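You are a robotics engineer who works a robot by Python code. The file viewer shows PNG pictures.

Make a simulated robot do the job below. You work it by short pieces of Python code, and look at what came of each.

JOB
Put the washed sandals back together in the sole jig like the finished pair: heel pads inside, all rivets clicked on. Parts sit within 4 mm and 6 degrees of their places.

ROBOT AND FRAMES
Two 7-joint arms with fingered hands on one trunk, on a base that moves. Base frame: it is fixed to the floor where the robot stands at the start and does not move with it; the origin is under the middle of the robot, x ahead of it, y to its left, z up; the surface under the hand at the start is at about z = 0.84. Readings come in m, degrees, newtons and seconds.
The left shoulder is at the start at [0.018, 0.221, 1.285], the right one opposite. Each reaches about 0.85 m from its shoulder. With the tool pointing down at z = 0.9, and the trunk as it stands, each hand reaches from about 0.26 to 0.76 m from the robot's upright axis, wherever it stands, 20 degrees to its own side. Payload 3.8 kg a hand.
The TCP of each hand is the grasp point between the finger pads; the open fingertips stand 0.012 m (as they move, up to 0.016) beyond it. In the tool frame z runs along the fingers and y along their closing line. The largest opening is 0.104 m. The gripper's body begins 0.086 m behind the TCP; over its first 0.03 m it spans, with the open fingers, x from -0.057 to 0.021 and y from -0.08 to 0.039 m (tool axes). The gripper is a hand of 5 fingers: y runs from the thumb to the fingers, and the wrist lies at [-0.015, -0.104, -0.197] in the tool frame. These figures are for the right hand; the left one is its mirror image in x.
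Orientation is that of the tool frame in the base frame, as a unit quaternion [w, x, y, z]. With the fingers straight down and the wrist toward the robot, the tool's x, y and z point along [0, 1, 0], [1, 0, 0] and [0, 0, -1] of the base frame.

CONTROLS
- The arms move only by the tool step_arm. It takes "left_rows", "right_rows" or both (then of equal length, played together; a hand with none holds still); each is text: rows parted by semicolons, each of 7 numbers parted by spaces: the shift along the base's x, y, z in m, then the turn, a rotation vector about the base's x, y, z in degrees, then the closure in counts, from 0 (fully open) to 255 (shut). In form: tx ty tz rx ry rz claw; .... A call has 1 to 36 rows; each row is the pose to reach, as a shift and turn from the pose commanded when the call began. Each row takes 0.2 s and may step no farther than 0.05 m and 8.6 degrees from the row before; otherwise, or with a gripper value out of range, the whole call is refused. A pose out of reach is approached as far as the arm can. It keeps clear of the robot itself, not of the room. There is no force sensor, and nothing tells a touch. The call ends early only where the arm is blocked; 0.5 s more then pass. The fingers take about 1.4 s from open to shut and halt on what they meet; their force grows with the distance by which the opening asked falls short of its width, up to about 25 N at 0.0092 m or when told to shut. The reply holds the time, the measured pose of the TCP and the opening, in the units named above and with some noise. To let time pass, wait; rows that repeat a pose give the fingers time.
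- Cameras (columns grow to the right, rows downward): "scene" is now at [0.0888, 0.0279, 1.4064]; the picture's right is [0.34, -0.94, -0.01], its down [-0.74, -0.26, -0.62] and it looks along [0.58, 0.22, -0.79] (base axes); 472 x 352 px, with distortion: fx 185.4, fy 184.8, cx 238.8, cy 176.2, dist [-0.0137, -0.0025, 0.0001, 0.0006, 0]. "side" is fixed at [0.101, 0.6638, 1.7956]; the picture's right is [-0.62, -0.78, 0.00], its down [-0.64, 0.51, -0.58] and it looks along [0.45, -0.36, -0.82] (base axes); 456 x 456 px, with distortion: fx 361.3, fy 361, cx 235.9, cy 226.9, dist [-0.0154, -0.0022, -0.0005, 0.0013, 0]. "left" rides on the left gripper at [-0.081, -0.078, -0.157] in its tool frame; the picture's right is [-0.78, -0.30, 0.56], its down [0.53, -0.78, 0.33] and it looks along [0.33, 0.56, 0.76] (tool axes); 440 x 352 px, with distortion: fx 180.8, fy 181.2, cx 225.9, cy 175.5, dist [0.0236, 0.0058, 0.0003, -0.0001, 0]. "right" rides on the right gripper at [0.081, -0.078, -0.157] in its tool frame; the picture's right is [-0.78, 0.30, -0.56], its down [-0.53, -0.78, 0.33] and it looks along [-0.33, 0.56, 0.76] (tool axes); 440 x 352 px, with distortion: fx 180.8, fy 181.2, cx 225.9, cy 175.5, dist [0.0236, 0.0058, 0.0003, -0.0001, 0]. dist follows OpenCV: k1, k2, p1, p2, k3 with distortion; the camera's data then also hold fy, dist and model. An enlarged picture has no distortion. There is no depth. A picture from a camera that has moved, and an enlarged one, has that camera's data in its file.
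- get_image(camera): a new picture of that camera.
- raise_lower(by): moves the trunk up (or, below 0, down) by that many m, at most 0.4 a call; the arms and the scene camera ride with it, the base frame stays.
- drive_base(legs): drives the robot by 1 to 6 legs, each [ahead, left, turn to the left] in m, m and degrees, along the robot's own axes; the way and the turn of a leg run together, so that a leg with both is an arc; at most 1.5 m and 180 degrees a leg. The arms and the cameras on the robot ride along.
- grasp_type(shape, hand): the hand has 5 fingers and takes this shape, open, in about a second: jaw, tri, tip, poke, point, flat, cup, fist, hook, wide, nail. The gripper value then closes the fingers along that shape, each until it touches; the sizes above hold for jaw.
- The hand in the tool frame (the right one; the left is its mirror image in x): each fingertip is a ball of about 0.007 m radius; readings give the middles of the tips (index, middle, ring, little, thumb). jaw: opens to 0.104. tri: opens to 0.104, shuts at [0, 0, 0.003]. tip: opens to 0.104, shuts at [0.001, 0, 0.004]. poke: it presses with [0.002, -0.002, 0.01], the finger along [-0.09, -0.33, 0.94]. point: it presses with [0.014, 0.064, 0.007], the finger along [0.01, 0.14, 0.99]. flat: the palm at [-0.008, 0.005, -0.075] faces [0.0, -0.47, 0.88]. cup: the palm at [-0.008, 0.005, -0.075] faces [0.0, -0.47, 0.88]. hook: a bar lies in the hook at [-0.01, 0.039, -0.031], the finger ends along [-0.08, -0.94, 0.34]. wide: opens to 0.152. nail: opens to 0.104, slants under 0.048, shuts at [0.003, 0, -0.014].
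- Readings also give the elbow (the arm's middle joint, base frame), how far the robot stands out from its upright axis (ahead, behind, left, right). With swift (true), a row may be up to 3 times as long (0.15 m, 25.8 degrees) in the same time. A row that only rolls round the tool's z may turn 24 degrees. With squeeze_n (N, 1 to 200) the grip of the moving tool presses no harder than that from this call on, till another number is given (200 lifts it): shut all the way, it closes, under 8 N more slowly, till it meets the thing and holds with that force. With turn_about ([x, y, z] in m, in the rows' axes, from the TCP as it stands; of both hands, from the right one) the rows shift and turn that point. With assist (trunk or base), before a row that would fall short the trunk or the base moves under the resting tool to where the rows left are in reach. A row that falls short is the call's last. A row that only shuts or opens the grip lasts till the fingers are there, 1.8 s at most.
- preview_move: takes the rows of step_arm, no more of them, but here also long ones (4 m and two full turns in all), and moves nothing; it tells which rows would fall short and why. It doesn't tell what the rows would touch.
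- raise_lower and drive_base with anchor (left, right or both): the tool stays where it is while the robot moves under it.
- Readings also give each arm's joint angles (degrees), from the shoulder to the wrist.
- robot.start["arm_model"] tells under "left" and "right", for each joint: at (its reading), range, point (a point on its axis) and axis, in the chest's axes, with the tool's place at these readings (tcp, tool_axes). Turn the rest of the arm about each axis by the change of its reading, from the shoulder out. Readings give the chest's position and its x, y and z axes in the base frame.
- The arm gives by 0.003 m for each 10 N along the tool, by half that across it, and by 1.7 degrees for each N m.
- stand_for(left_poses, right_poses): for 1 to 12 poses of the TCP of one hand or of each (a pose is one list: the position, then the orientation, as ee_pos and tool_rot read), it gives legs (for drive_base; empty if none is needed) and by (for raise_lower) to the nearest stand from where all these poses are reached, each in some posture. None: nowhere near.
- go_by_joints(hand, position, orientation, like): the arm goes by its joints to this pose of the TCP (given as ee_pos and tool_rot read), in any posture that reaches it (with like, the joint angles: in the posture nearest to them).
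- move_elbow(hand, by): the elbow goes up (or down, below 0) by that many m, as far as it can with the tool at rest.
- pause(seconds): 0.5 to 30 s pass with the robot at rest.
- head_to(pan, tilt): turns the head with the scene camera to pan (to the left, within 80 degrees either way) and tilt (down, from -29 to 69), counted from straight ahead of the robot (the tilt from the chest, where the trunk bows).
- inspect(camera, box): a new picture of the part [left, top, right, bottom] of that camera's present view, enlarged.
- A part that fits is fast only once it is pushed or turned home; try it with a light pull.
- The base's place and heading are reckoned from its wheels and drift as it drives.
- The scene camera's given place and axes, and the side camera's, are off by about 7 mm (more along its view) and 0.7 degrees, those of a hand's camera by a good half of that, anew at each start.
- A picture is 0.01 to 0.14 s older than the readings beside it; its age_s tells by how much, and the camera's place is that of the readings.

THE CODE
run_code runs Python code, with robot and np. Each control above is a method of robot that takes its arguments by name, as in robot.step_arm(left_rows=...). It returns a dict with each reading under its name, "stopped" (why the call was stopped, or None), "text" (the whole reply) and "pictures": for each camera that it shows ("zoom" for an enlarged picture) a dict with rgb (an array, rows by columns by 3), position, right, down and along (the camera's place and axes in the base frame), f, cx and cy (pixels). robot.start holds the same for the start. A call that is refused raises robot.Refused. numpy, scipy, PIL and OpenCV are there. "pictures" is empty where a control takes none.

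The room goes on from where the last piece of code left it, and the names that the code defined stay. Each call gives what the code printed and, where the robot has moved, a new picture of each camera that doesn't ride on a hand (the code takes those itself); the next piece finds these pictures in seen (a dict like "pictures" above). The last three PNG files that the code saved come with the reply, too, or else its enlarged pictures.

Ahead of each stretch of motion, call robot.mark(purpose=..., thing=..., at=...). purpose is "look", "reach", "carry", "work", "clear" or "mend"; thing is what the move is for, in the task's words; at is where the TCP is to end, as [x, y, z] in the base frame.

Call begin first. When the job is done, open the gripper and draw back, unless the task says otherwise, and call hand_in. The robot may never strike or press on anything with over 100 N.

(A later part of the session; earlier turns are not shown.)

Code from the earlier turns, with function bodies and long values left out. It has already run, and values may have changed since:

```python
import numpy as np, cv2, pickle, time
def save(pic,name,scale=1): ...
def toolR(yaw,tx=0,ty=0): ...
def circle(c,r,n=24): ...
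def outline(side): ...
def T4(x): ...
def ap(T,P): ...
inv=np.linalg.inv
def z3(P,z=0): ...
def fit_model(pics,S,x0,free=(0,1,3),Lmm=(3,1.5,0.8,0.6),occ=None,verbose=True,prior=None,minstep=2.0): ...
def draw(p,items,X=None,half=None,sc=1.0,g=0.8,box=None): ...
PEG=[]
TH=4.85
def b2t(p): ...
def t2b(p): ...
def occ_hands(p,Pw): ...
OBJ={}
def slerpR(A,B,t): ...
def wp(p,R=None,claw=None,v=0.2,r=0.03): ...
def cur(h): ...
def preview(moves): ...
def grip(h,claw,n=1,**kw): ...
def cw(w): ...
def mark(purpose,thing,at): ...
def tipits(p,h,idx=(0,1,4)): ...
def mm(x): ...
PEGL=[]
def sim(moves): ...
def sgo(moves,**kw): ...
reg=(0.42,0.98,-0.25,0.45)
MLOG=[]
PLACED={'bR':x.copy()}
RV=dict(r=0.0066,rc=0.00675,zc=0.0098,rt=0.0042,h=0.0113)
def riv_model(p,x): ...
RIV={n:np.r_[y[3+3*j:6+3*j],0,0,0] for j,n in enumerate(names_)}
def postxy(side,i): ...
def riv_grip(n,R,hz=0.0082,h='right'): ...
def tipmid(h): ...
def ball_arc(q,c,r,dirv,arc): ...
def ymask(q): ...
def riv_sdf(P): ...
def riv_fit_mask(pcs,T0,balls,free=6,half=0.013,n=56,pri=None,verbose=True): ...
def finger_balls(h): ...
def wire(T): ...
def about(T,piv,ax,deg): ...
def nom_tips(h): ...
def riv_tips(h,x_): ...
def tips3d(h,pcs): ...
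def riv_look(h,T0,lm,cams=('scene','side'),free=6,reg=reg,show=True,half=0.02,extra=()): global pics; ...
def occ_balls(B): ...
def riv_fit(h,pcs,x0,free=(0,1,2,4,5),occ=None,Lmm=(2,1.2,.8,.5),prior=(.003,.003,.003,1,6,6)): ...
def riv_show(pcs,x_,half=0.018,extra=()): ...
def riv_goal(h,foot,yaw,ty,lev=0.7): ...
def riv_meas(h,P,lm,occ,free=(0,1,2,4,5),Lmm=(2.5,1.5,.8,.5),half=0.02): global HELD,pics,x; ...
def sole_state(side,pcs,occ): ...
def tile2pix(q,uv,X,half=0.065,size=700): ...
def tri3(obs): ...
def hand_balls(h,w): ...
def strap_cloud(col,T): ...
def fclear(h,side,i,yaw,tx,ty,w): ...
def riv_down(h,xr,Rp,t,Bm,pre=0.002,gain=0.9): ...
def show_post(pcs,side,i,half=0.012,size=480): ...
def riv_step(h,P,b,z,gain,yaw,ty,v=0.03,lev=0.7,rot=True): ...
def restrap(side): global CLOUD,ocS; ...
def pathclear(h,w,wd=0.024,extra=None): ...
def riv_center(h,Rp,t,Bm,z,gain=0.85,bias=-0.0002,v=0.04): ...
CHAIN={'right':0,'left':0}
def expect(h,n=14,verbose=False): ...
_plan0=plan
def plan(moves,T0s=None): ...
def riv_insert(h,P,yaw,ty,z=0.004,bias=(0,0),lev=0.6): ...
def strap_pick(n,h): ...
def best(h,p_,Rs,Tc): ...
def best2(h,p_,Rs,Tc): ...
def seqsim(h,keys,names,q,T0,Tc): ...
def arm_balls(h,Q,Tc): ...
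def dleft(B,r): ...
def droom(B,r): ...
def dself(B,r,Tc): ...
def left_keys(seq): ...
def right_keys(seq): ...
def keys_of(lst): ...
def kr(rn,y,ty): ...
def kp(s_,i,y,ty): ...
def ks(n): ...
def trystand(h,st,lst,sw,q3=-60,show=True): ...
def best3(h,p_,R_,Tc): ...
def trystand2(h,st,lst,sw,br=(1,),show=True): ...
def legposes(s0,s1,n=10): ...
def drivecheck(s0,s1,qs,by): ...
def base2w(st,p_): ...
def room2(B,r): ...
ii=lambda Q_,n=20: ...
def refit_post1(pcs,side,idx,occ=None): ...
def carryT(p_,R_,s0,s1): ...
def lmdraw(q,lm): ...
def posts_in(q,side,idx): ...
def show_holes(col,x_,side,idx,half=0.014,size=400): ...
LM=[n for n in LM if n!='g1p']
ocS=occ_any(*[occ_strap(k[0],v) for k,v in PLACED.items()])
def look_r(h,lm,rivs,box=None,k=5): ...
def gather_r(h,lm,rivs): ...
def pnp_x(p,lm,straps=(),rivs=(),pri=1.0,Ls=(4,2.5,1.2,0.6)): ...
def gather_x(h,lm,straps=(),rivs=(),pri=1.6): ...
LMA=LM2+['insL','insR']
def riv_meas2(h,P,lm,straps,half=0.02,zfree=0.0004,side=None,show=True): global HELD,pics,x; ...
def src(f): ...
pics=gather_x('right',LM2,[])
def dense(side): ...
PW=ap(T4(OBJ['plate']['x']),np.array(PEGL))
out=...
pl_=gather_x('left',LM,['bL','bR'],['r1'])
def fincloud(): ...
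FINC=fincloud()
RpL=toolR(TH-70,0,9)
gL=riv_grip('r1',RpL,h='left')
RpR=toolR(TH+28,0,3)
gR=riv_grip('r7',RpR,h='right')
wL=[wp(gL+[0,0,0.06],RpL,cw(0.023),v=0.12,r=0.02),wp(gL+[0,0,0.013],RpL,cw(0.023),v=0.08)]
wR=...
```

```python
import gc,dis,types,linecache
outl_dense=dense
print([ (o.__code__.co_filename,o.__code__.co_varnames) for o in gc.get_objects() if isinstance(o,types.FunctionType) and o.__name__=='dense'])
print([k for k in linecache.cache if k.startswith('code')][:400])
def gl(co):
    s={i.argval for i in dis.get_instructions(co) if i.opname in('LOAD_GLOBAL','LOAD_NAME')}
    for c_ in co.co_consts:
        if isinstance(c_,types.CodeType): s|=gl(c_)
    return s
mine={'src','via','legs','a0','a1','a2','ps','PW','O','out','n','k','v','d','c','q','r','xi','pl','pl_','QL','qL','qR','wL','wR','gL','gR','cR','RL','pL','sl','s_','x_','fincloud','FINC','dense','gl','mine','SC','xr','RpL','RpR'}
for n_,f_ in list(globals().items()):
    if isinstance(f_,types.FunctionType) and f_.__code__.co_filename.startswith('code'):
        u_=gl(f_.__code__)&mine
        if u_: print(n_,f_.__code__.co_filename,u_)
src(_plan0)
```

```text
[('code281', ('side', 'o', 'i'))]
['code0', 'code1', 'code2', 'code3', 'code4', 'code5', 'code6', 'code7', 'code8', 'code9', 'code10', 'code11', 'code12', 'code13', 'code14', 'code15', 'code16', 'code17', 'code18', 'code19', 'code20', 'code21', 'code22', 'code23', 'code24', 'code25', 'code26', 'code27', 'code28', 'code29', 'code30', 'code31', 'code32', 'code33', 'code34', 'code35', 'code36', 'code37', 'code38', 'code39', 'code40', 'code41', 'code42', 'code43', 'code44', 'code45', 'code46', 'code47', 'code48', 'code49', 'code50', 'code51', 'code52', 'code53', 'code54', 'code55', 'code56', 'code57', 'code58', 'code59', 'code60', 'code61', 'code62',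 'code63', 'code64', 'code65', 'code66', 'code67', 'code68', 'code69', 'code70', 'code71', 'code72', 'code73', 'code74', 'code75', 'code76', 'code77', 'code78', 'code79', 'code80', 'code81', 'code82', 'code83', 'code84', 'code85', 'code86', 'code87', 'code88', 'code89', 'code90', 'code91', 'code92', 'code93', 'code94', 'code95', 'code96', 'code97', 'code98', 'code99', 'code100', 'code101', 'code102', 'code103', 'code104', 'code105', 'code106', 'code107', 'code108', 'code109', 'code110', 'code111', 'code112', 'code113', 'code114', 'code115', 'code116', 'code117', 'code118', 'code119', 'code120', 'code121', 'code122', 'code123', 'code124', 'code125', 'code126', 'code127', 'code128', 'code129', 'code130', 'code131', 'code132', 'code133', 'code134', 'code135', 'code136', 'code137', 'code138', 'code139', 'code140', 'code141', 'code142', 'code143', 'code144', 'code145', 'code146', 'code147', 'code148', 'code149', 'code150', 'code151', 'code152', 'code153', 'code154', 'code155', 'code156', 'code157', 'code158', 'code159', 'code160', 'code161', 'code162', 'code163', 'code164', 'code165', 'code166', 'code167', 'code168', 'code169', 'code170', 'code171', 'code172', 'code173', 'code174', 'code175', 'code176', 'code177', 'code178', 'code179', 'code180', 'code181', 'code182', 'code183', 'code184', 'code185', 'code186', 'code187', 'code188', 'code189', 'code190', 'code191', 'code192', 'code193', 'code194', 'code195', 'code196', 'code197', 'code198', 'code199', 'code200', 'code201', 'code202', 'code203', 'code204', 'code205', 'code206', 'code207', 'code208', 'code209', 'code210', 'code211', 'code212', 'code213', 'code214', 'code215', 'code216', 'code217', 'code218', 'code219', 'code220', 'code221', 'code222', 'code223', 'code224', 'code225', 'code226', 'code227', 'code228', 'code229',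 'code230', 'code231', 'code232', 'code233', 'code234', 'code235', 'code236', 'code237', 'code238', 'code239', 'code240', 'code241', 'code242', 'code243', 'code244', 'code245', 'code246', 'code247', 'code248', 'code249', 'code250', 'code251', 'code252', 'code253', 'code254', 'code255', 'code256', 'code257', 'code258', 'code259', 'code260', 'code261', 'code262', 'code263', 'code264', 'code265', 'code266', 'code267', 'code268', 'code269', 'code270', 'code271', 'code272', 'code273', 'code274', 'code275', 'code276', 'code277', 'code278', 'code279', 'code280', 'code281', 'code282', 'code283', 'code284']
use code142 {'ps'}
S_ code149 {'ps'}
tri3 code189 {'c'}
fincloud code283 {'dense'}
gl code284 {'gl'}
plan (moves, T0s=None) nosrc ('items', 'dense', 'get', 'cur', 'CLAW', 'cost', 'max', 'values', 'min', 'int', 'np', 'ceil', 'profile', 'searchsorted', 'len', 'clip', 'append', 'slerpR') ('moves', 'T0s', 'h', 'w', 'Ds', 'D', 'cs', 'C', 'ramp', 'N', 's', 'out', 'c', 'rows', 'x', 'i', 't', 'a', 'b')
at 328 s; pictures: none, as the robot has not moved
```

```python
t_=''.join(linecache.cache['code29'][2]); exec(t_[t_.index('def dense'):t_.index('def cost')],globals())
sim({'left':wL,'right':wR}); pathclear('right',wR,0.023,FINC); preview({'left':wL,'right':wR})
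print(CHAIN,len(MLOG)); print(expect('left')[:3,3],cur('left')[:3,3],expect('right')[:3,3],cur('right')[:3,3])
save(cv2.resize(lmdraw(pl_[0],LM),None,fx=0.6,fy=0.6),'a.png')
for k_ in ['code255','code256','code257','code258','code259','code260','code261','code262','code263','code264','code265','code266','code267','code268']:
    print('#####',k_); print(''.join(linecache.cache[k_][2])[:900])
```

```text
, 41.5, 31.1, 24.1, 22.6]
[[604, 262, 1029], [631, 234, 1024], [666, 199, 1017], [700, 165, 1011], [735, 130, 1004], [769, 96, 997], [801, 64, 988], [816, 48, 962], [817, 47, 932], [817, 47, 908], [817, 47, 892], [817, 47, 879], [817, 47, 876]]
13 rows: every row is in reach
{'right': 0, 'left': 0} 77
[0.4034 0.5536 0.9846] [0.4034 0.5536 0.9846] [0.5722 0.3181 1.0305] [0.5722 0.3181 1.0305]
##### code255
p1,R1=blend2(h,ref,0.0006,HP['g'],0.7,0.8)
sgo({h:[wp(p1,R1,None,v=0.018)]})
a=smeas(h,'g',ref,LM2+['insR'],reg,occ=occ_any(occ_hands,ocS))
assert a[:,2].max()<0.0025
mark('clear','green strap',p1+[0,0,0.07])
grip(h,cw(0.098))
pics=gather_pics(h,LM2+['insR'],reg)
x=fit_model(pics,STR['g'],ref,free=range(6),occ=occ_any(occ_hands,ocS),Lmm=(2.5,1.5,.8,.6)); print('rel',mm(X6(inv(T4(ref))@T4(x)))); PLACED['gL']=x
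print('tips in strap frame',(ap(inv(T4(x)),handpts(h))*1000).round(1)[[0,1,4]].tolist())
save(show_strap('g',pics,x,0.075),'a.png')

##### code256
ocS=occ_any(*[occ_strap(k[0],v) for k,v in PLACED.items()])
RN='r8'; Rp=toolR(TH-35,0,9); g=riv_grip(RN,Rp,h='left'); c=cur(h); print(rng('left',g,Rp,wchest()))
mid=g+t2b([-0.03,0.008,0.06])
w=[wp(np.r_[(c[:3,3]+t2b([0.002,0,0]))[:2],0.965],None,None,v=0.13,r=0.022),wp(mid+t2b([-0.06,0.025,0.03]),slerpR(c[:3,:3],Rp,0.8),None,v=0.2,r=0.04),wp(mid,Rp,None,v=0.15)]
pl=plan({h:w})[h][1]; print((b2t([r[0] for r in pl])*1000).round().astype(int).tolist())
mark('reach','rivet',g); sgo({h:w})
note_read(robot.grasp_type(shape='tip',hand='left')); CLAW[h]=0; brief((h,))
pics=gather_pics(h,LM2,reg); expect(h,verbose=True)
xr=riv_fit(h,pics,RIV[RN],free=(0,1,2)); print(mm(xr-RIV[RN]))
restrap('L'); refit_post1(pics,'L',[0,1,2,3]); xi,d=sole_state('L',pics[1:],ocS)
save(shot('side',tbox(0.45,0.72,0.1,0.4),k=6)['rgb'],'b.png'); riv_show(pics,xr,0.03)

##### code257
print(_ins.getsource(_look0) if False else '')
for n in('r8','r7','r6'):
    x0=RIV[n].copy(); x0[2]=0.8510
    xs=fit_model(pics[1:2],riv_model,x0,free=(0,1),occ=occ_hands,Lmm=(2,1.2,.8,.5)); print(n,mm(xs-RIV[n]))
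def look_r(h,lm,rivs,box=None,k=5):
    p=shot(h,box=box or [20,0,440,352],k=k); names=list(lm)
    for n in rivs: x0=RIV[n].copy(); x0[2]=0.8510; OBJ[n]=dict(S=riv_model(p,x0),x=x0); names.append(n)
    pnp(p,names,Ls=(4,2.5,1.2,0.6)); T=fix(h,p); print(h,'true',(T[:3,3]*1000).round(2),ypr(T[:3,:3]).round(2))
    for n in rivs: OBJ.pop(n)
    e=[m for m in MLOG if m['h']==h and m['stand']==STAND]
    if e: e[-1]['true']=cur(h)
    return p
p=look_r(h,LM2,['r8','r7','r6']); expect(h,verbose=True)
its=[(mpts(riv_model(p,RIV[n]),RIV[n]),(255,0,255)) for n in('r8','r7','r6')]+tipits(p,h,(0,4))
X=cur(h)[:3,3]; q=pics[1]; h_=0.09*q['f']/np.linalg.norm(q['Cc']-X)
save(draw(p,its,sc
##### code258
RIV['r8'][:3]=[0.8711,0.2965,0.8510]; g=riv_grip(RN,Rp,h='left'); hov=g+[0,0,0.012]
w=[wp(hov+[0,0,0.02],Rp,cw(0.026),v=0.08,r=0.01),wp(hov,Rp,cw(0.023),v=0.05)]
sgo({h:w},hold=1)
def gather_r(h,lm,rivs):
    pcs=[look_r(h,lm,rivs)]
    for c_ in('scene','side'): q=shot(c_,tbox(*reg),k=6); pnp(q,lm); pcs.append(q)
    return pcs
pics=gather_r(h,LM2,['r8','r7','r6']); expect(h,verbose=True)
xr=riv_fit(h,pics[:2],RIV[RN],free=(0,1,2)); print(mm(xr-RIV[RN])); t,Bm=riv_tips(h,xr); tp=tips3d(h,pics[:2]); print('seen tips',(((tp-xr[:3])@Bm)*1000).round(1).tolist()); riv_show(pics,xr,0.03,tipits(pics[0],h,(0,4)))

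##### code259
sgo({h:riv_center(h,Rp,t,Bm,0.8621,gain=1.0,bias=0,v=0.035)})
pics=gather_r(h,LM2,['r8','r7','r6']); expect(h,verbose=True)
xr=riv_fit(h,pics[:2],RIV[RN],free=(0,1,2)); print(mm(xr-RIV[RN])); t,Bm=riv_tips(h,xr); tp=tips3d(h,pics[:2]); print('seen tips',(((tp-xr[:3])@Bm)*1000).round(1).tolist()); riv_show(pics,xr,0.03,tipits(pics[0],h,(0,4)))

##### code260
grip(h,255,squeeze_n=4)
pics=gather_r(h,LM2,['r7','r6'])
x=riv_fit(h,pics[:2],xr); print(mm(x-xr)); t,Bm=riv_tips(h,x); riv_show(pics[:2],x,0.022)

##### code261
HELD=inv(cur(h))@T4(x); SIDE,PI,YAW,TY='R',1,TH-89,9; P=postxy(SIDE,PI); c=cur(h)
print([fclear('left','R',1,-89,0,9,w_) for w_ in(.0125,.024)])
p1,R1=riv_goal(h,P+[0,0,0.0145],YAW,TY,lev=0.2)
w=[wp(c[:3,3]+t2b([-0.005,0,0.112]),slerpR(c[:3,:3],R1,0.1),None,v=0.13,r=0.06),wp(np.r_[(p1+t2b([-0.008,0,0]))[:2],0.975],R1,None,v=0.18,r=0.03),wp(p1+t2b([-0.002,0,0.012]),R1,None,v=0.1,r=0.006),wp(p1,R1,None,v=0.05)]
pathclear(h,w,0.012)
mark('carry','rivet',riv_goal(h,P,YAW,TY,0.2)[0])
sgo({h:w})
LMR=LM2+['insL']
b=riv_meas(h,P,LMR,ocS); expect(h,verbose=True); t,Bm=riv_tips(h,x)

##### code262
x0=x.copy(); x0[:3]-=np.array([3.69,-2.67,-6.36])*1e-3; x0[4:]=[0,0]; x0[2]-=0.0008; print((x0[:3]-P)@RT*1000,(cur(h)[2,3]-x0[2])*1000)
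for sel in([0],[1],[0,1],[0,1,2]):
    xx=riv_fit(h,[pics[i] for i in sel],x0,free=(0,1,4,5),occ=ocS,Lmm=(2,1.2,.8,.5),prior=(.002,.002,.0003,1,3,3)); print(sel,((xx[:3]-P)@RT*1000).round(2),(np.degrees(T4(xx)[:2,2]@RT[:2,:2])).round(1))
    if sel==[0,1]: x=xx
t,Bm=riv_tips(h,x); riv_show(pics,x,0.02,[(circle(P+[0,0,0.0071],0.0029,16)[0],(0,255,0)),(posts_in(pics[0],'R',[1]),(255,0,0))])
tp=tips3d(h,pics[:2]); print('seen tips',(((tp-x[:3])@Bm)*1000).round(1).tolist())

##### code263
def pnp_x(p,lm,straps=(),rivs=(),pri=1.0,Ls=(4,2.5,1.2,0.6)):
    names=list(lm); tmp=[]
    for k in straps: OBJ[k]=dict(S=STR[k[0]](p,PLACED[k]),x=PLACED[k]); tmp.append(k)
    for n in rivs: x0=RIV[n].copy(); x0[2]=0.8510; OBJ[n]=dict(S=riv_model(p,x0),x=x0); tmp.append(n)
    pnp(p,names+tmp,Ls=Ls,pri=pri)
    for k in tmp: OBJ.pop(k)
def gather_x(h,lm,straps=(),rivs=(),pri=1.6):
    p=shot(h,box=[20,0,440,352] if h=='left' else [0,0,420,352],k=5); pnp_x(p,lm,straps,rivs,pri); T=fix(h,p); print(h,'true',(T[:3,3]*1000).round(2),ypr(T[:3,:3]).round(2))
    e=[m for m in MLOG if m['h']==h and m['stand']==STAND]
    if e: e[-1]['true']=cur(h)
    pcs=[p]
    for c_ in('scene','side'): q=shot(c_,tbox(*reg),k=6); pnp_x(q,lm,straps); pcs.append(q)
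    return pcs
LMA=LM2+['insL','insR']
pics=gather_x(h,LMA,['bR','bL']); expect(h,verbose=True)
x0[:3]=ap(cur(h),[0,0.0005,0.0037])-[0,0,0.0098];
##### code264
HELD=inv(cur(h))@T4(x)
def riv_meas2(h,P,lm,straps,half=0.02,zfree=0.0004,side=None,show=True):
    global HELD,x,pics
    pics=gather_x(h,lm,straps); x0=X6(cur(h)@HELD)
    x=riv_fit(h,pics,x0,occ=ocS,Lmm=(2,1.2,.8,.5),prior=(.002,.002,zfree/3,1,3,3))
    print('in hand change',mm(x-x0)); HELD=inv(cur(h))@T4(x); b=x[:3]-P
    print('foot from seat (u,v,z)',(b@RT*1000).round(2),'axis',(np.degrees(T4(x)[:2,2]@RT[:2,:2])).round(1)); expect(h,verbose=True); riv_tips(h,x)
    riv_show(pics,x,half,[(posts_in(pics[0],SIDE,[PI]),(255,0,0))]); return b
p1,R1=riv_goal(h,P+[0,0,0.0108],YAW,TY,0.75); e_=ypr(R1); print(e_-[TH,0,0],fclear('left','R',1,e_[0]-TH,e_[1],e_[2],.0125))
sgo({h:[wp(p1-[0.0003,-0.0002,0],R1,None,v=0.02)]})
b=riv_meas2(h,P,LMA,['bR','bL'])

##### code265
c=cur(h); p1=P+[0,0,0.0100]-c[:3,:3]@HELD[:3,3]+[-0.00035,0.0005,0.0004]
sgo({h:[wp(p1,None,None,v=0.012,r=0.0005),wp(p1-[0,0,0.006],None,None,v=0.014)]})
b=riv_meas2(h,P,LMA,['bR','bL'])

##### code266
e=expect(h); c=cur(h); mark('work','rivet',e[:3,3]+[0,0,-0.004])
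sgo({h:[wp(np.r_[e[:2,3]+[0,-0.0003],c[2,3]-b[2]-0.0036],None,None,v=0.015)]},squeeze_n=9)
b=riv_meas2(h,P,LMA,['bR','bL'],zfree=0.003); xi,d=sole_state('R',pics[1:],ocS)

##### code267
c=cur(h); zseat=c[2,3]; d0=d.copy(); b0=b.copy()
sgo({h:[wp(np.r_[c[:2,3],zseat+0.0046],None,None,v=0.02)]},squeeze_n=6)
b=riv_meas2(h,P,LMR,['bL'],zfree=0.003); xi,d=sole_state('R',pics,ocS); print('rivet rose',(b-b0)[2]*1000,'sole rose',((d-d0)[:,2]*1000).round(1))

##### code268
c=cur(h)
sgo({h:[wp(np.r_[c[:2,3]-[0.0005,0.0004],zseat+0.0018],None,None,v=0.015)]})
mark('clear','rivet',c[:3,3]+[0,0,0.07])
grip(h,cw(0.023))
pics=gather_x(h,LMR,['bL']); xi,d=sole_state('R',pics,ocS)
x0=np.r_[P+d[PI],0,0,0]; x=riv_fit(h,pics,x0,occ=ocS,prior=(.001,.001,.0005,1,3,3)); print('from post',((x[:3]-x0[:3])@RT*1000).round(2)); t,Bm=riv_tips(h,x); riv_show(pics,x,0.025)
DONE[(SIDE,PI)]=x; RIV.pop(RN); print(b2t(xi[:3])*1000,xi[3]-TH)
at 328 s; pictures: scene, side, a.png
```

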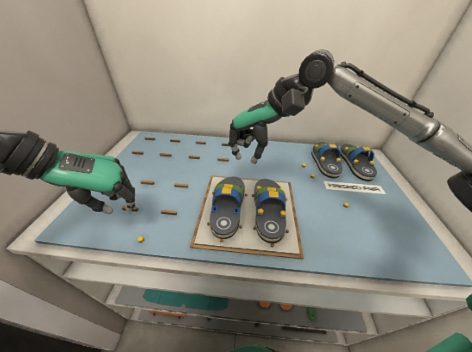

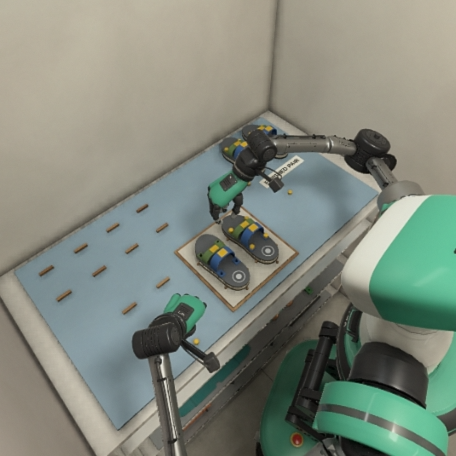

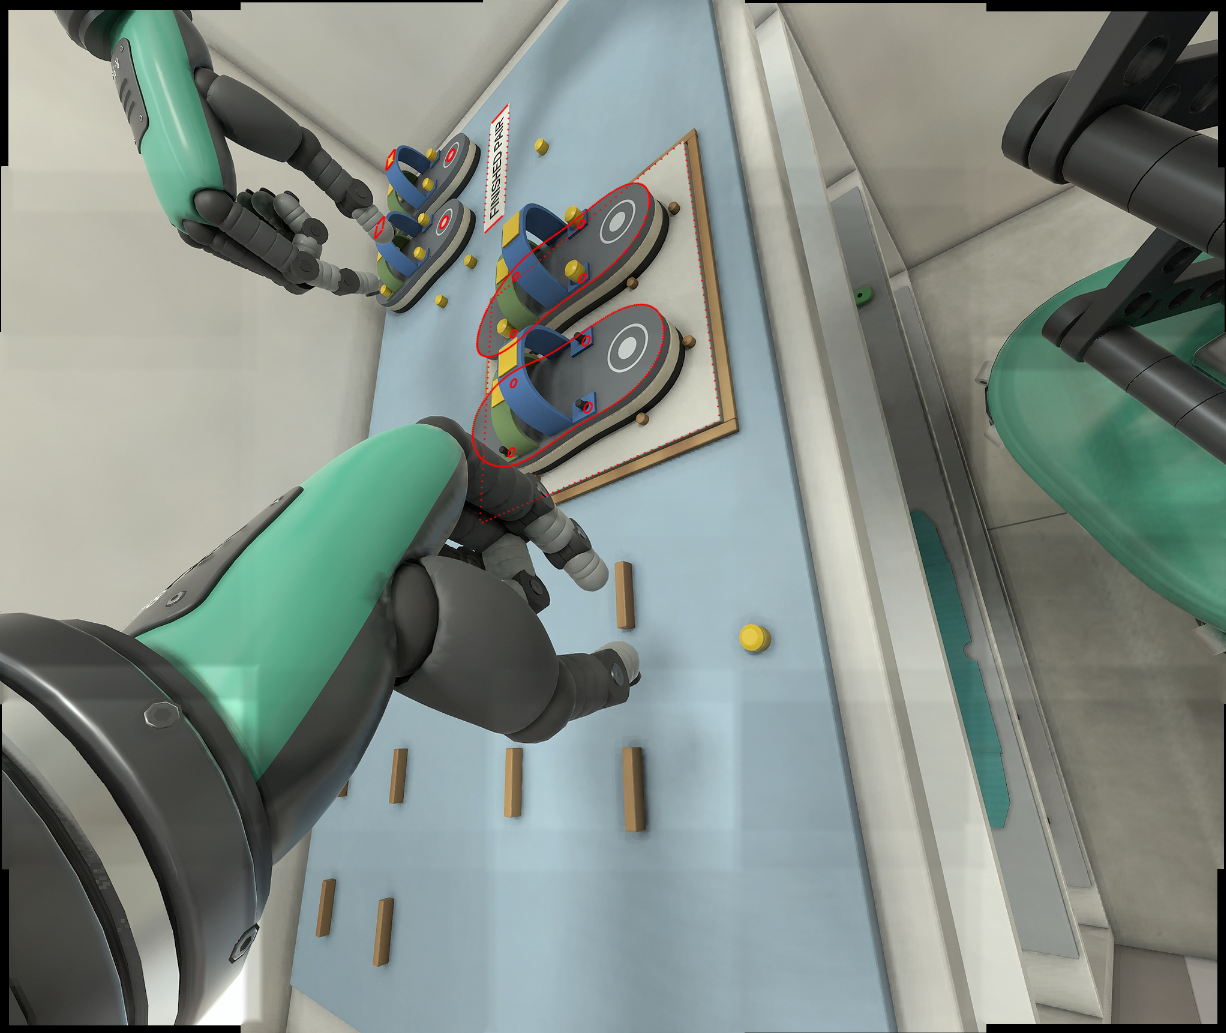

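```python
mark('reach','rivet',gL)
sgo({'left':wL,'right':wR})
h='left'; RN='r1'; Rp=RpL
pics=gather_x(h,LM,['bL','bR'],[]); expect(h,verbose=True)
xr=riv_fit(h,pics,RIV[RN],free=(0,1,2)); print(mm(xr-RIV[RN])); t,Bm=riv_tips(h,xr); tp=tips3d(h,pics[:2]); print('seen tips',(((tp-xr[:3])@Bm)*1000).round(1).tolist()); riv_show(pics,xr,0.03,tipits(pics[0],h,(0,4)))
```

```text
sim left 13 rows q [ 57.  57. -55. 113.  91. -65. -50.] sw 72 cl min 0.031 end 0.036 jm min 29 end 31 d 0.392
sim right 13 rows q [ 70.  67. -64.  73.  84. -50.  -2.] sw 79 cl min 0.110 end 0.122 jm min 32 end 65 d 0.533
left 13 rows; off [0.7 1.1 0.9] [ 0.12 -0.02  0.01]
right 13 rows; off [-1.2  2.7 -1.3] [-0.04  0.14  0.19]
left p [413.5 543.1 877.4] ypr [-66.18   0.08   9.06] w 23.5 tip q [ 57.  56. -55. 113.  91. -66. -50.] E [0.103 0.725 1.041] cl 0.039
right p [807.2 101.4 876.1] ypr [31.99  0.16  2.96] w 20.4 tip q [ 69.  66. -61.  72.  83. -52.  -3.] E [ 0.423 -0.145  1.092] cl 0.121
t 331.3 base [0.0638, 0.2407, 25.7] chest [0.0717, 0.2427, 1.1538] out [0.657, 0.373, 0.528, 0.535]
pnp left [ 0.08 -0.05  0.01] [-0.59 -0.48 -1.26] n 956 in 881 med 0.33
left true [407.46 550.47 876.34] [-65.12  -0.     9.08]
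pnp scene [ 0.    0.01 -0.01] [-0.47  0.38  0.31] n 1184 in 1122 med 0.25
pnp side [ 0.01 -0.   -0.01] [-0.55  0.06 -0.24] n 1222 in 1161 med 0.28
now off its mean by [0. 0. 0.] n 1
[406.74 549.63 852.     0.     0.     0.  ] left n=70 in=60 med=0.15
[-0.88 -0.43  1.17  0.    0.    0.  ]
tips from rivet (across, along pinch, up) [[0.8, 18.0, 20.0], [0.9, -19.2, 21.6]]
tips in tool [[-0.4, 18.6, 4.1], [-0.0, -19.0, 2.6]]
seen tips [[1.2, 18.1, 20.2], [1.4, -19.5, 21.7]]
at 331 s; pictures: scene, side, a.png
```

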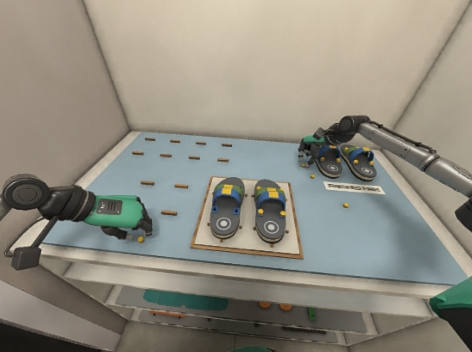

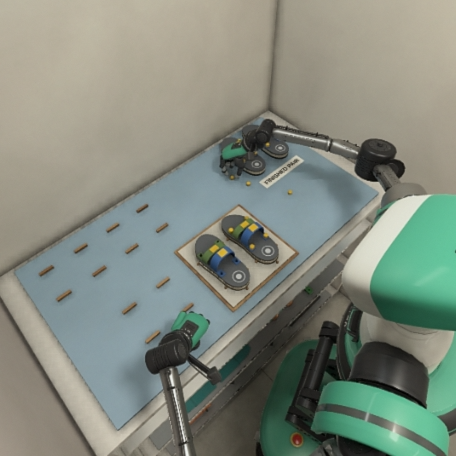

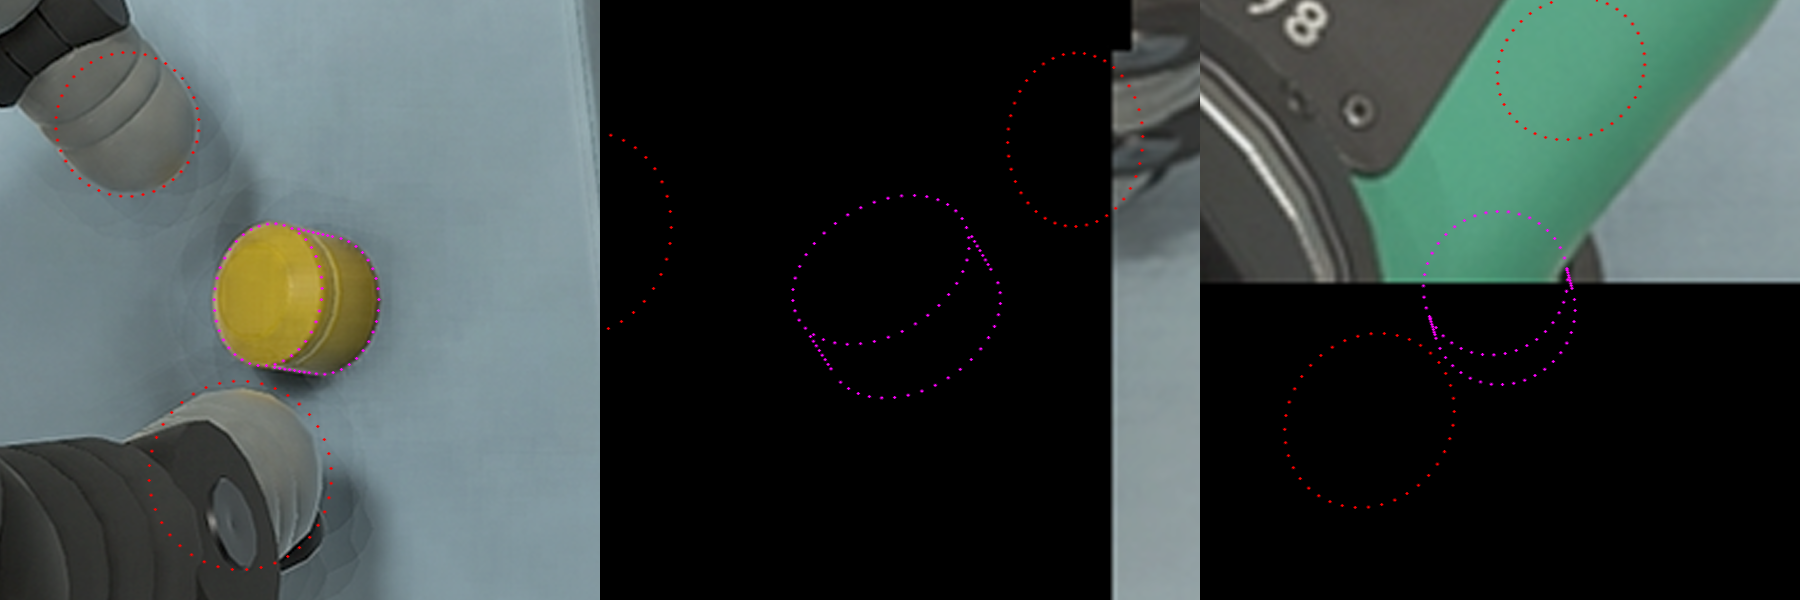

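```python
reg0=reg; reg=(0.41,0.98,-0.25,0.57)
pics=gather_x(h,LM,['bL','bR'],[]); expect(h,verbose=True)
x0=RIV[RN].copy(); x0[2]=0.8510
for sel in([0],[1],[0,1]):
    xx=riv_fit(h,[pics[i] for i in sel],x0,free=(0,1)); print(sel,mm(xx-x0)); riv_tips(h,xx)
xr=riv_fit(h,pics[:2],x0,free=(0,1,2)); print(mm(xr-x0)); t,Bm=riv_tips(h,xr); tp=tips3d(h,pics[:2]); print('seen tips',(((tp-xr[:3])@Bm)*1000).round(1).tolist()); riv_show(pics,xr,0.03,tipits(pics[0],h,(0,4)))
```

```text
pnp left [ 0.08 -0.05  0.01] [-0.57 -0.48 -1.27] n 954 in 882 med 0.34
left true [407.48 550.46 876.33] [-65.12  -0.     9.08]
pnp scene [ 0.01  0.02 -0.01] [-0.48  0.5   0.07] n 1177 in 1114 med 0.25
pnp side [ 0.01  0.   -0.02] [-0.5   0.13 -0.19] n 1224 in 1161 med 0.31
now off its mean by [0. 0. 0.] n 1
[407.59 549.42 851.     0.     0.     0.  ] left n=69 in=60 med=0.36
[0] [-0.03 -0.65  0.    0.    0.    0.  ]
tips from rivet (across, along pinch, up) [[0.1, 17.5, 21.0], [0.3, -19.7, 22.6]]
[407.3  549.79 851.     0.     0.     0.  ] scene n=71 in=65 med=0.10
[1] [-0.33 -0.28  0.    0.    0.    0.  ]
tips from rivet (across, along pinch, up) [[0.2, 18.0, 21.0], [0.4, -19.2, 22.6]]
[407.41 549.57 851.     0.     0.     0.  ] left n=70 in=51 med=0.54 | scene n=71 in=62 med=0.30
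[0, 1] [-0.21 -0.5   0.    0.    0.    0.  ]
tips from rivet (across, along pinch, up) [[0.2, 17.7, 21.0], [0.4, -19.5, 22.6]]
[407.11 549.52 851.52   0.     0.     0.  ] left n=69 in=59 med=0.22 | scene n=71 in=65 med=0.12
[-0.51 -0.55  0.52  0.    0.    0.  ]
tips from rivet (across, along pinch, up) [[0.5, 17.8, 20.5], [0.7, -19.4, 22.1]]
tips in tool [[-0.9, 18.2, 3.4], [-0.1, -19.0, 2.6]]
seen tips [[0.4, 17.5, 21.4], [1.0, -19.7, 22.2]]
at 331 s; pictures: a.png
```

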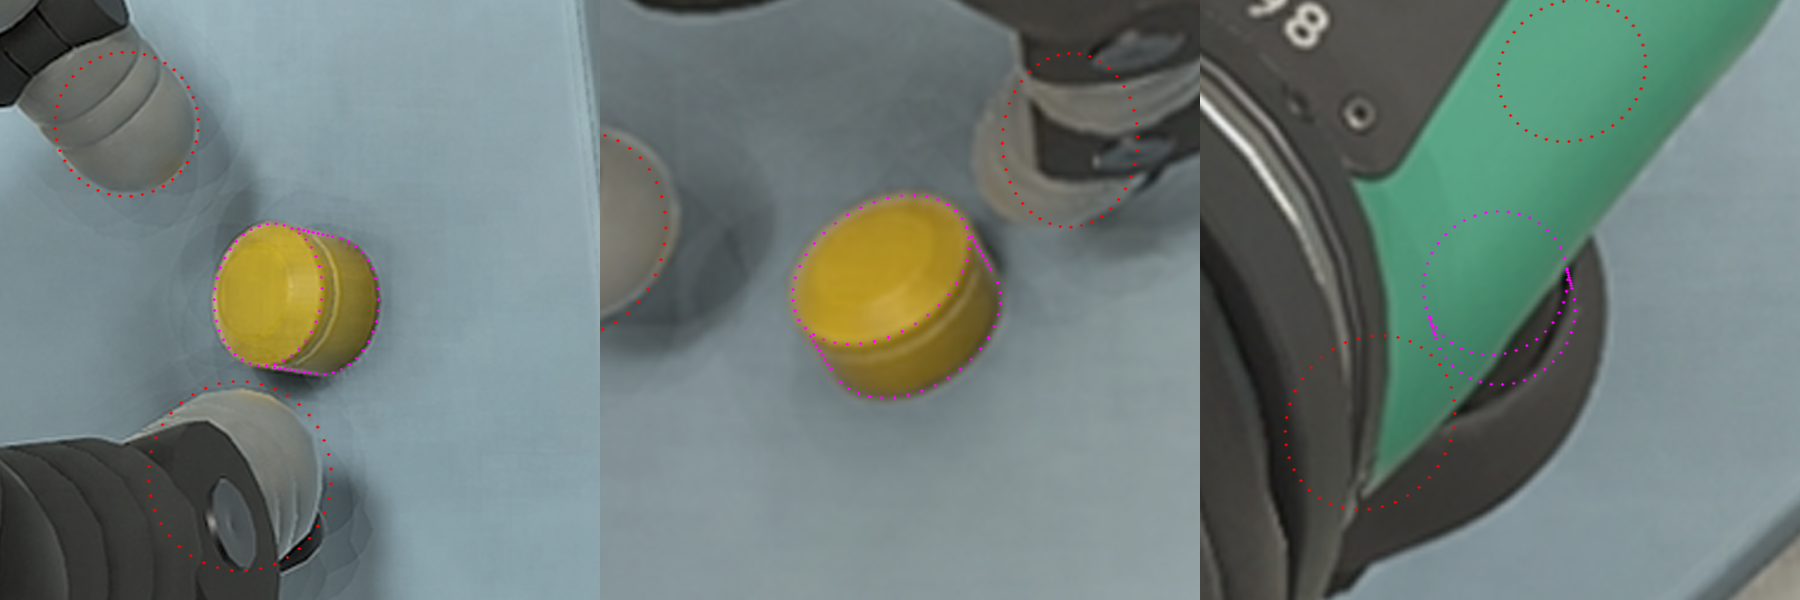

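```python
t=t-np.array([0.0002,0,0])
sgo({h:riv_center(h,Rp,t,Bm,0.8622,gain=1.0,bias=0,v=0.035)})
pics=gather_x(h,LM,['bL','bR'],[]); expect(h,verbose=True)
xr=riv_fit(h,pics[:2],xr,free=(0,1,2)); print(mm(xr-RIV[RN])); t,Bm=riv_tips(h,xr); tp=tips3d(h,pics[:2]); print('seen tips',(((tp-xr[:3])@Bm)*1000).round(1).tolist()); riv_show(pics,xr,0.03,tipits(pics[0],h,(0,4)))
```

```text
sim left 5 rows q [ 55.  56. -55. 112.  90. -64. -51.] sw 72 cl min 0.037 end 0.038 jm min 31 end 32 d 0.396
left 5 rows; off [-1.   0.4  0.3] [-0.05  0.11 -0.01]
left p [412.3 543.1 863.6] ypr [-66.2    0.08   8.89] w 23.6 tip q [ 56.  56. -55. 113.  90. -64. -51.] E [0.102 0.722 1.035] cl 0.040
t 332.4 base [0.0638, 0.2407, 25.7] chest [0.0717, 0.2427, 1.1539] out [0.657, 0.373, 0.528, 0.535]
pnp left [ 0.04 -0.15  0.07] [-0.4  -0.67 -0.07] n 975 in 885 med 0.38
left true [406.75 550.38 863.97] [-65.14  -0.     9.04]
pnp scene [ 0.01  0.02 -0.01] [-0.48  0.55  0.06] n 1178 in 1115 med 0.25
pnp side [ 0.01  0.   -0.02] [-0.5   0.12 -0.2 ] n 1230 in 1165 med 0.31
now off its mean by [-0.2  0.1  0.6] n 2
[407.11 549.44 851.69   0.     0.     0.  ] left n=69 in=57 med=0.28 | scene n=71 in=59 med=0.17
[-0.51 -0.63  0.87  0.    0.    0.  ]
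tips from rivet (across, along pinch, up) [[-0.2, 17.5, 8.0], [-0.0, -19.7, 9.5]]
tips in tool [[-0.9, 17.7, 3.5], [-0.4, -19.3, 2.0]]
seen tips [[-0.3, 16.7, 8.7], [-0.1, -20.3, 10.2]]
at 332 s; pictures: scene, side, a.png
```

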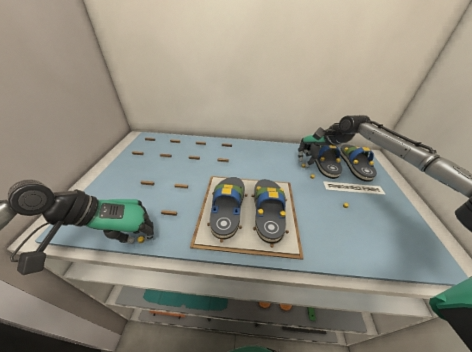

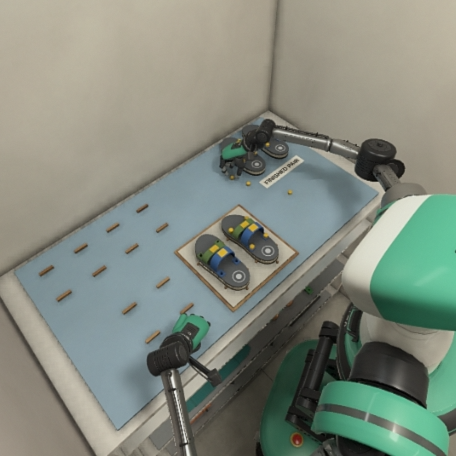

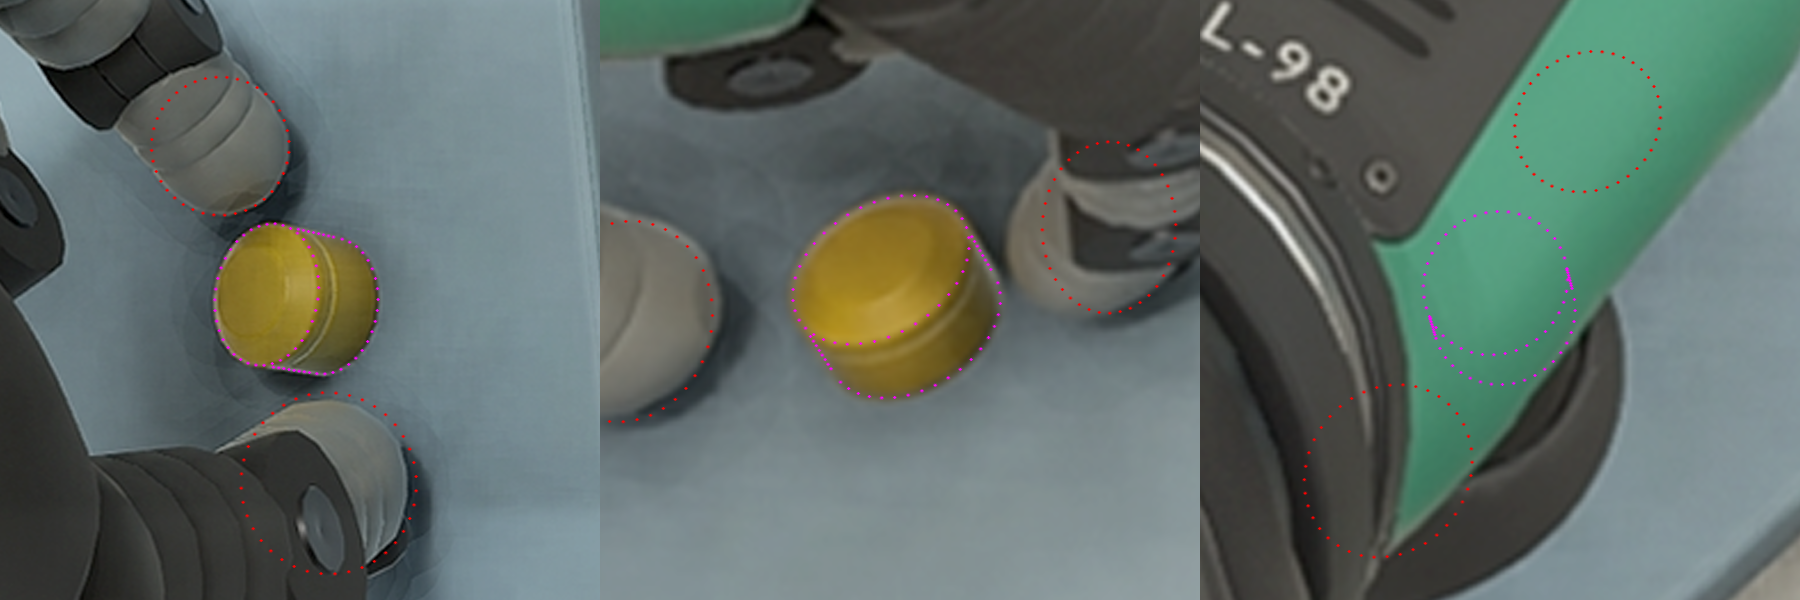

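```python
print(RV)
c=cur(h); e=expect(h)
p1=np.r_[(c[:3,3]+Bm@np.array([0.0001,0.0006,0]))[:2],c[2,3]-0.0013]
sgo({h:[wp(p1,None,None,v=0.02)]})
pics=gather_x(h,LM,['bL','bR'],[]); expect(h,verbose=True)
xr=riv_fit(h,pics[:2],xr,free=(0,1,2)); print(mm(xr-RIV[RN])); t,Bm=riv_tips(h,xr); tp=tips3d(h,pics[:2]); print('seen tips',(((tp-xr[:3])@Bm)*1000).round(1).tolist()); riv_show(pics,xr,0.03,tipits(pics[0],h,(0,4)))
```

```text
{'r': 0.00674, 'rc': 0.00679, 'zc': 0.0091, 'rt': 0.0042, 'h': 0.0112}
sim left 2 rows q [ 55.  56. -55. 112.  90. -64. -51.] sw 72 cl min 0.038 end 0.038 jm min 32 end 32 d 0.395
left 2 rows; off [-0.3 -1.   2.5] [ 0.05 -0.14  0.04]
left p [412.4 541.6 864.8] ypr [-66.15   0.07   9.04] w 23.6 tip q [ 56.  56. -55. 113.  90. -64. -51.] E [0.102 0.722 1.035] cl 0.040
t 332.9 base [0.0638, 0.2407, 25.7] chest [0.0715, 0.2426, 1.1539] out [0.656, 0.373, 0.528, 0.535]
pnp left [ 0.1  -0.11  0.01] [ 0.05  0.07 -1.41] n 971 in 887 med 0.36
left true [407.15 549.43 863.71] [-65.1   -0.06   9.1 ]
pnp scene [ 0.01  0.03 -0.01] [-0.54  0.56  0.06] n 1176 in 1114 med 0.24
pnp side [ 0.01  0.   -0.02] [-0.49  0.12 -0.2 ] n 1228 in 1163 med 0.31
now off its mean by [ 0.  -0.2  0.4] n 3
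[407.07 549.41 851.73   0.     0.     0.  ] left n=70 in=56 med=0.25 | scene n=71 in=59 med=0.16
[-0.55 -0.66  0.9   0.    0.    0.  ]
tips from rivet (across, along pinch, up) [[-0.1, 16.7, 7.7], [0.0, -18.7, 9.2]]
tips in tool [[-0.9, 16.9, 3.3], [-0.4, -19.4, 2.0]]
seen tips [[-0.3, 16.9, 8.6], [0.0, -19.3, 9.9]]
at 333 s; pictures: scene, side, a.png
```

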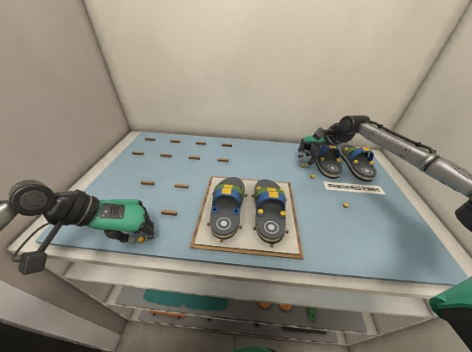

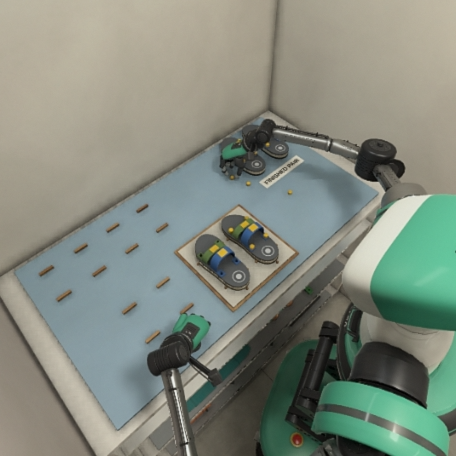

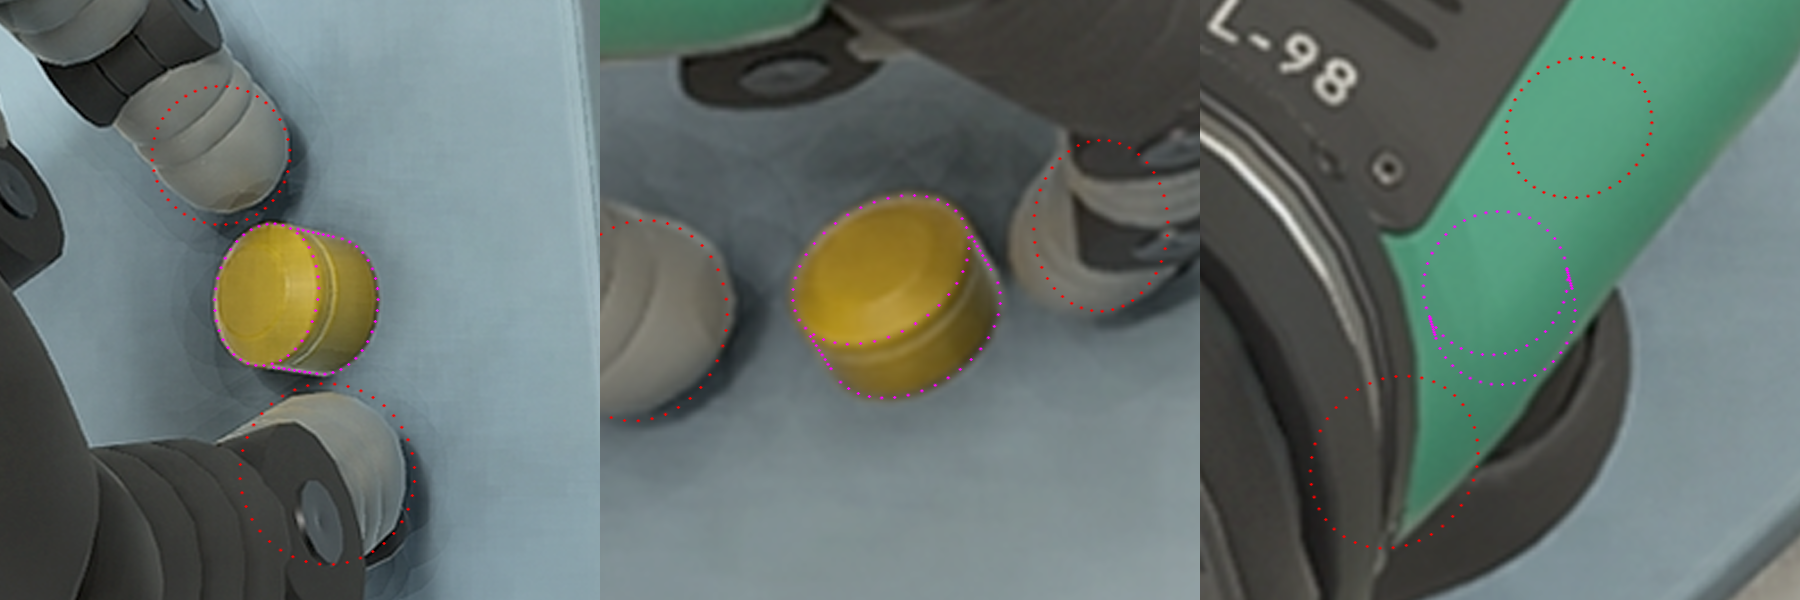

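```python
grip(h,255,squeeze_n=4)
pics=gather_x(h,LM,['bL','bR'],[])
x=riv_fit(h,pics[:2],xr); print(mm(x-xr)); t,Bm=riv_tips(h,x); riv_show(pics[:2],x,0.022)
```

```text
left w 12.9 [[0.6, 13.7, 3.9], [7.9, -3.8, -47.8], [23.8, -7.9, -56.2], [36.2, -8.9, -62.0], [0.2, -13.3, 3.5]]
pnp left [ 0.19 -0.16 -0.01] [ 0.47 -0.72 -0.16] n 975 in 887 med 0.36
left true [407.55 548.5  864.18] [-65.11  -0.16   9.14]
pnp scene [ 0.01  0.02 -0.01] [-0.49  0.51  0.03] n 1180 in 1118 med 0.25
pnp side [ 0.01  0.   -0.02] [-0.49  0.13 -0.19] n 1229 in 1165 med 0.31
[408.08 547.84 851.47   0.     0.15  -0.27] left n=51 in=46 med=0.21 | scene n=52 in=51 med=0.10
[ 1.   -1.57 -0.25  0.    0.15 -0.27]
tips from rivet (across, along pinch, up) [[-0.4, 12.9, 8.5], [-0.3, -14.1, 9.9]]
at 334 s; pictures: scene, side, a.png
```

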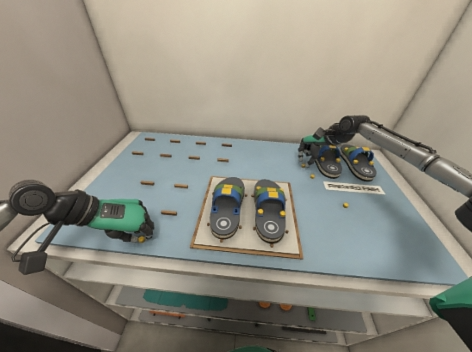

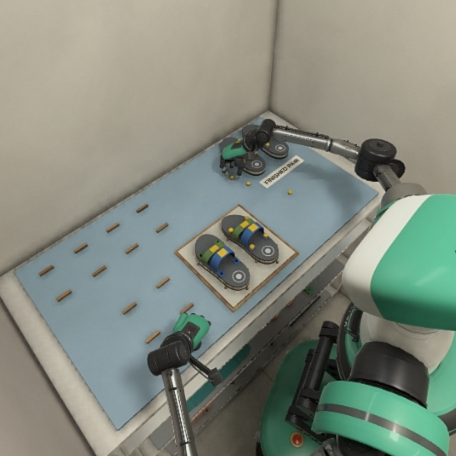

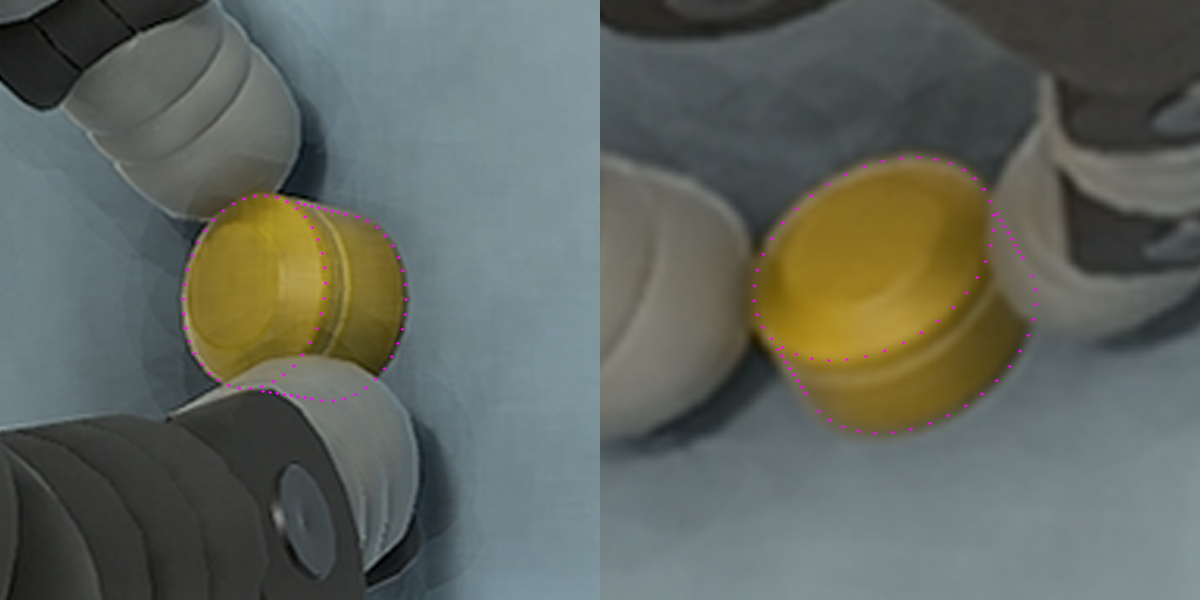

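```python
HELD=inv(cur(h))@T4(x); SIDE,PI,YAW,TY='L',1,TH-89,9; P=postxy(SIDE,PI); c=cur(h); print(HELD[:3,3]*1000)
for yw in(-80,-85,-89,-93): print(yw,[fclear('left','L',1,yw,0,9,w_) for w_ in(.0125,.024)])
p1,R1=riv_goal(h,P+[0,0,0.0145],YAW,TY,lev=0.2)
w=[wp(c[:3,3]+t2b([0.005,-0.01,0.085]),slerpR(c[:3,:3],R1,0.1),None,v=0.12,r=0.05),wp(np.r_[(p1+t2b([-0.012,0,0]))[:2],0.958],R1,None,v=0.18,r=0.025),wp(p1+t2b([-0.002,0,0.012]),R1,None,v=0.1,r=0.006),wp(p1,R1,None,v=0.05)]
pathclear(h,w,0.012); sim({h:w})
```

```text
[-1.8237  0.7846 12.5812]
-80 ['4.5 m1', '4.5 m1']
-85 ['4.9 m1', '4.9 m1']
-89 ['5.3 m1', '5.3 m1']
-93 ['5.6 m1', '5.6 m1']
clear [132.3, 132.6, 136.2, 138.3, 126.9, 104.0, 79.3, 62.4, 44.6, 32.8, 23.5, 11.9, 8.2, 7.6, 7.4]
[[453, 513, 868], [454, 510, 886], [455, 507, 908], [458, 499, 930], [465, 479, 947], [476, 449, 951], [487, 417, 953], [497, 385, 954], [508, 353, 955], [519, 321, 957], [530, 292, 955], [538, 284, 939], [542, 284, 924], [543, 284, 917], [544, 284, 915]]
sim left 15 rows q [ 73.  13. -67.  88.  85. -73. -48.] sw 65 cl min 0.037 end 0.136 jm min 30 end 36 d 0.486
at 334 s; pictures: none, as the robot has not moved
```

```python
mark('carry','rivet',riv_goal(h,P,YAW,TY,0.2)[0])
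sgo({h:w}); reg=reg0
HELD[2,3]+=0.0005
b=riv_meas2(h,P,LMA,['bR','bL'],zfree=0.003)
```

```text
sim left 15 rows q [ 73.  13. -67.  88.  85. -73. -48.] sw 65 cl min 0.037 end 0.136 jm min 30 end 36 d 0.486
left 15 rows; off [-0.9 -1.5  0.9] [0.16 0.04 0.23]
left p [517.7 318.7 914.5] ypr [-84.96   0.32   8.81] w 0.0 tip q [ 74.  13. -67.  89.  85. -73. -47.] E [0.29  0.588 1.038] cl 0.132
t 337.1 base [0.0638, 0.2407, 25.7] chest [0.0723, 0.2433, 1.1524] out [0.656, 0.373, 0.331, 0.536]
pnp left [ 0.05 -0.05  0.18] [-0.01  0.74 -0.69] n 765 in 620 med 0.54
left true [516.57 329.38 913.99] [-84.01   0.34   8.94]
pnp scene [-0.    0.01 -0.02] [-0.49  0.47  0.36] n 963 in 906 med 0.24
pnp side [ 0.   -0.   -0.01] [-0.46  0.16  0.06] n 570 in 543 med 0.24
[516.79 331.36 900.06 -18.86   0.52  -1.68] left n=5 in=3 med=0.02 | scene n=6 in=4 med=0.31 | side n=8 in=4 med=0.75
in hand change [-0.08  2.66 -0.73  0.    0.01 -1.8 ]
foot from seat (u,v,z) [-0.9   3.22 12.42] axis [-1.7  0.2]
now off its mean by [-0.9  0.2 -0.4] n 4
tips from rivet (across, along pinch, up) [[-0.7, 5.3, 9.6], [-0.5, -5.4, 11.2]]
at 337 s; pictures: scene, side, a.png
```

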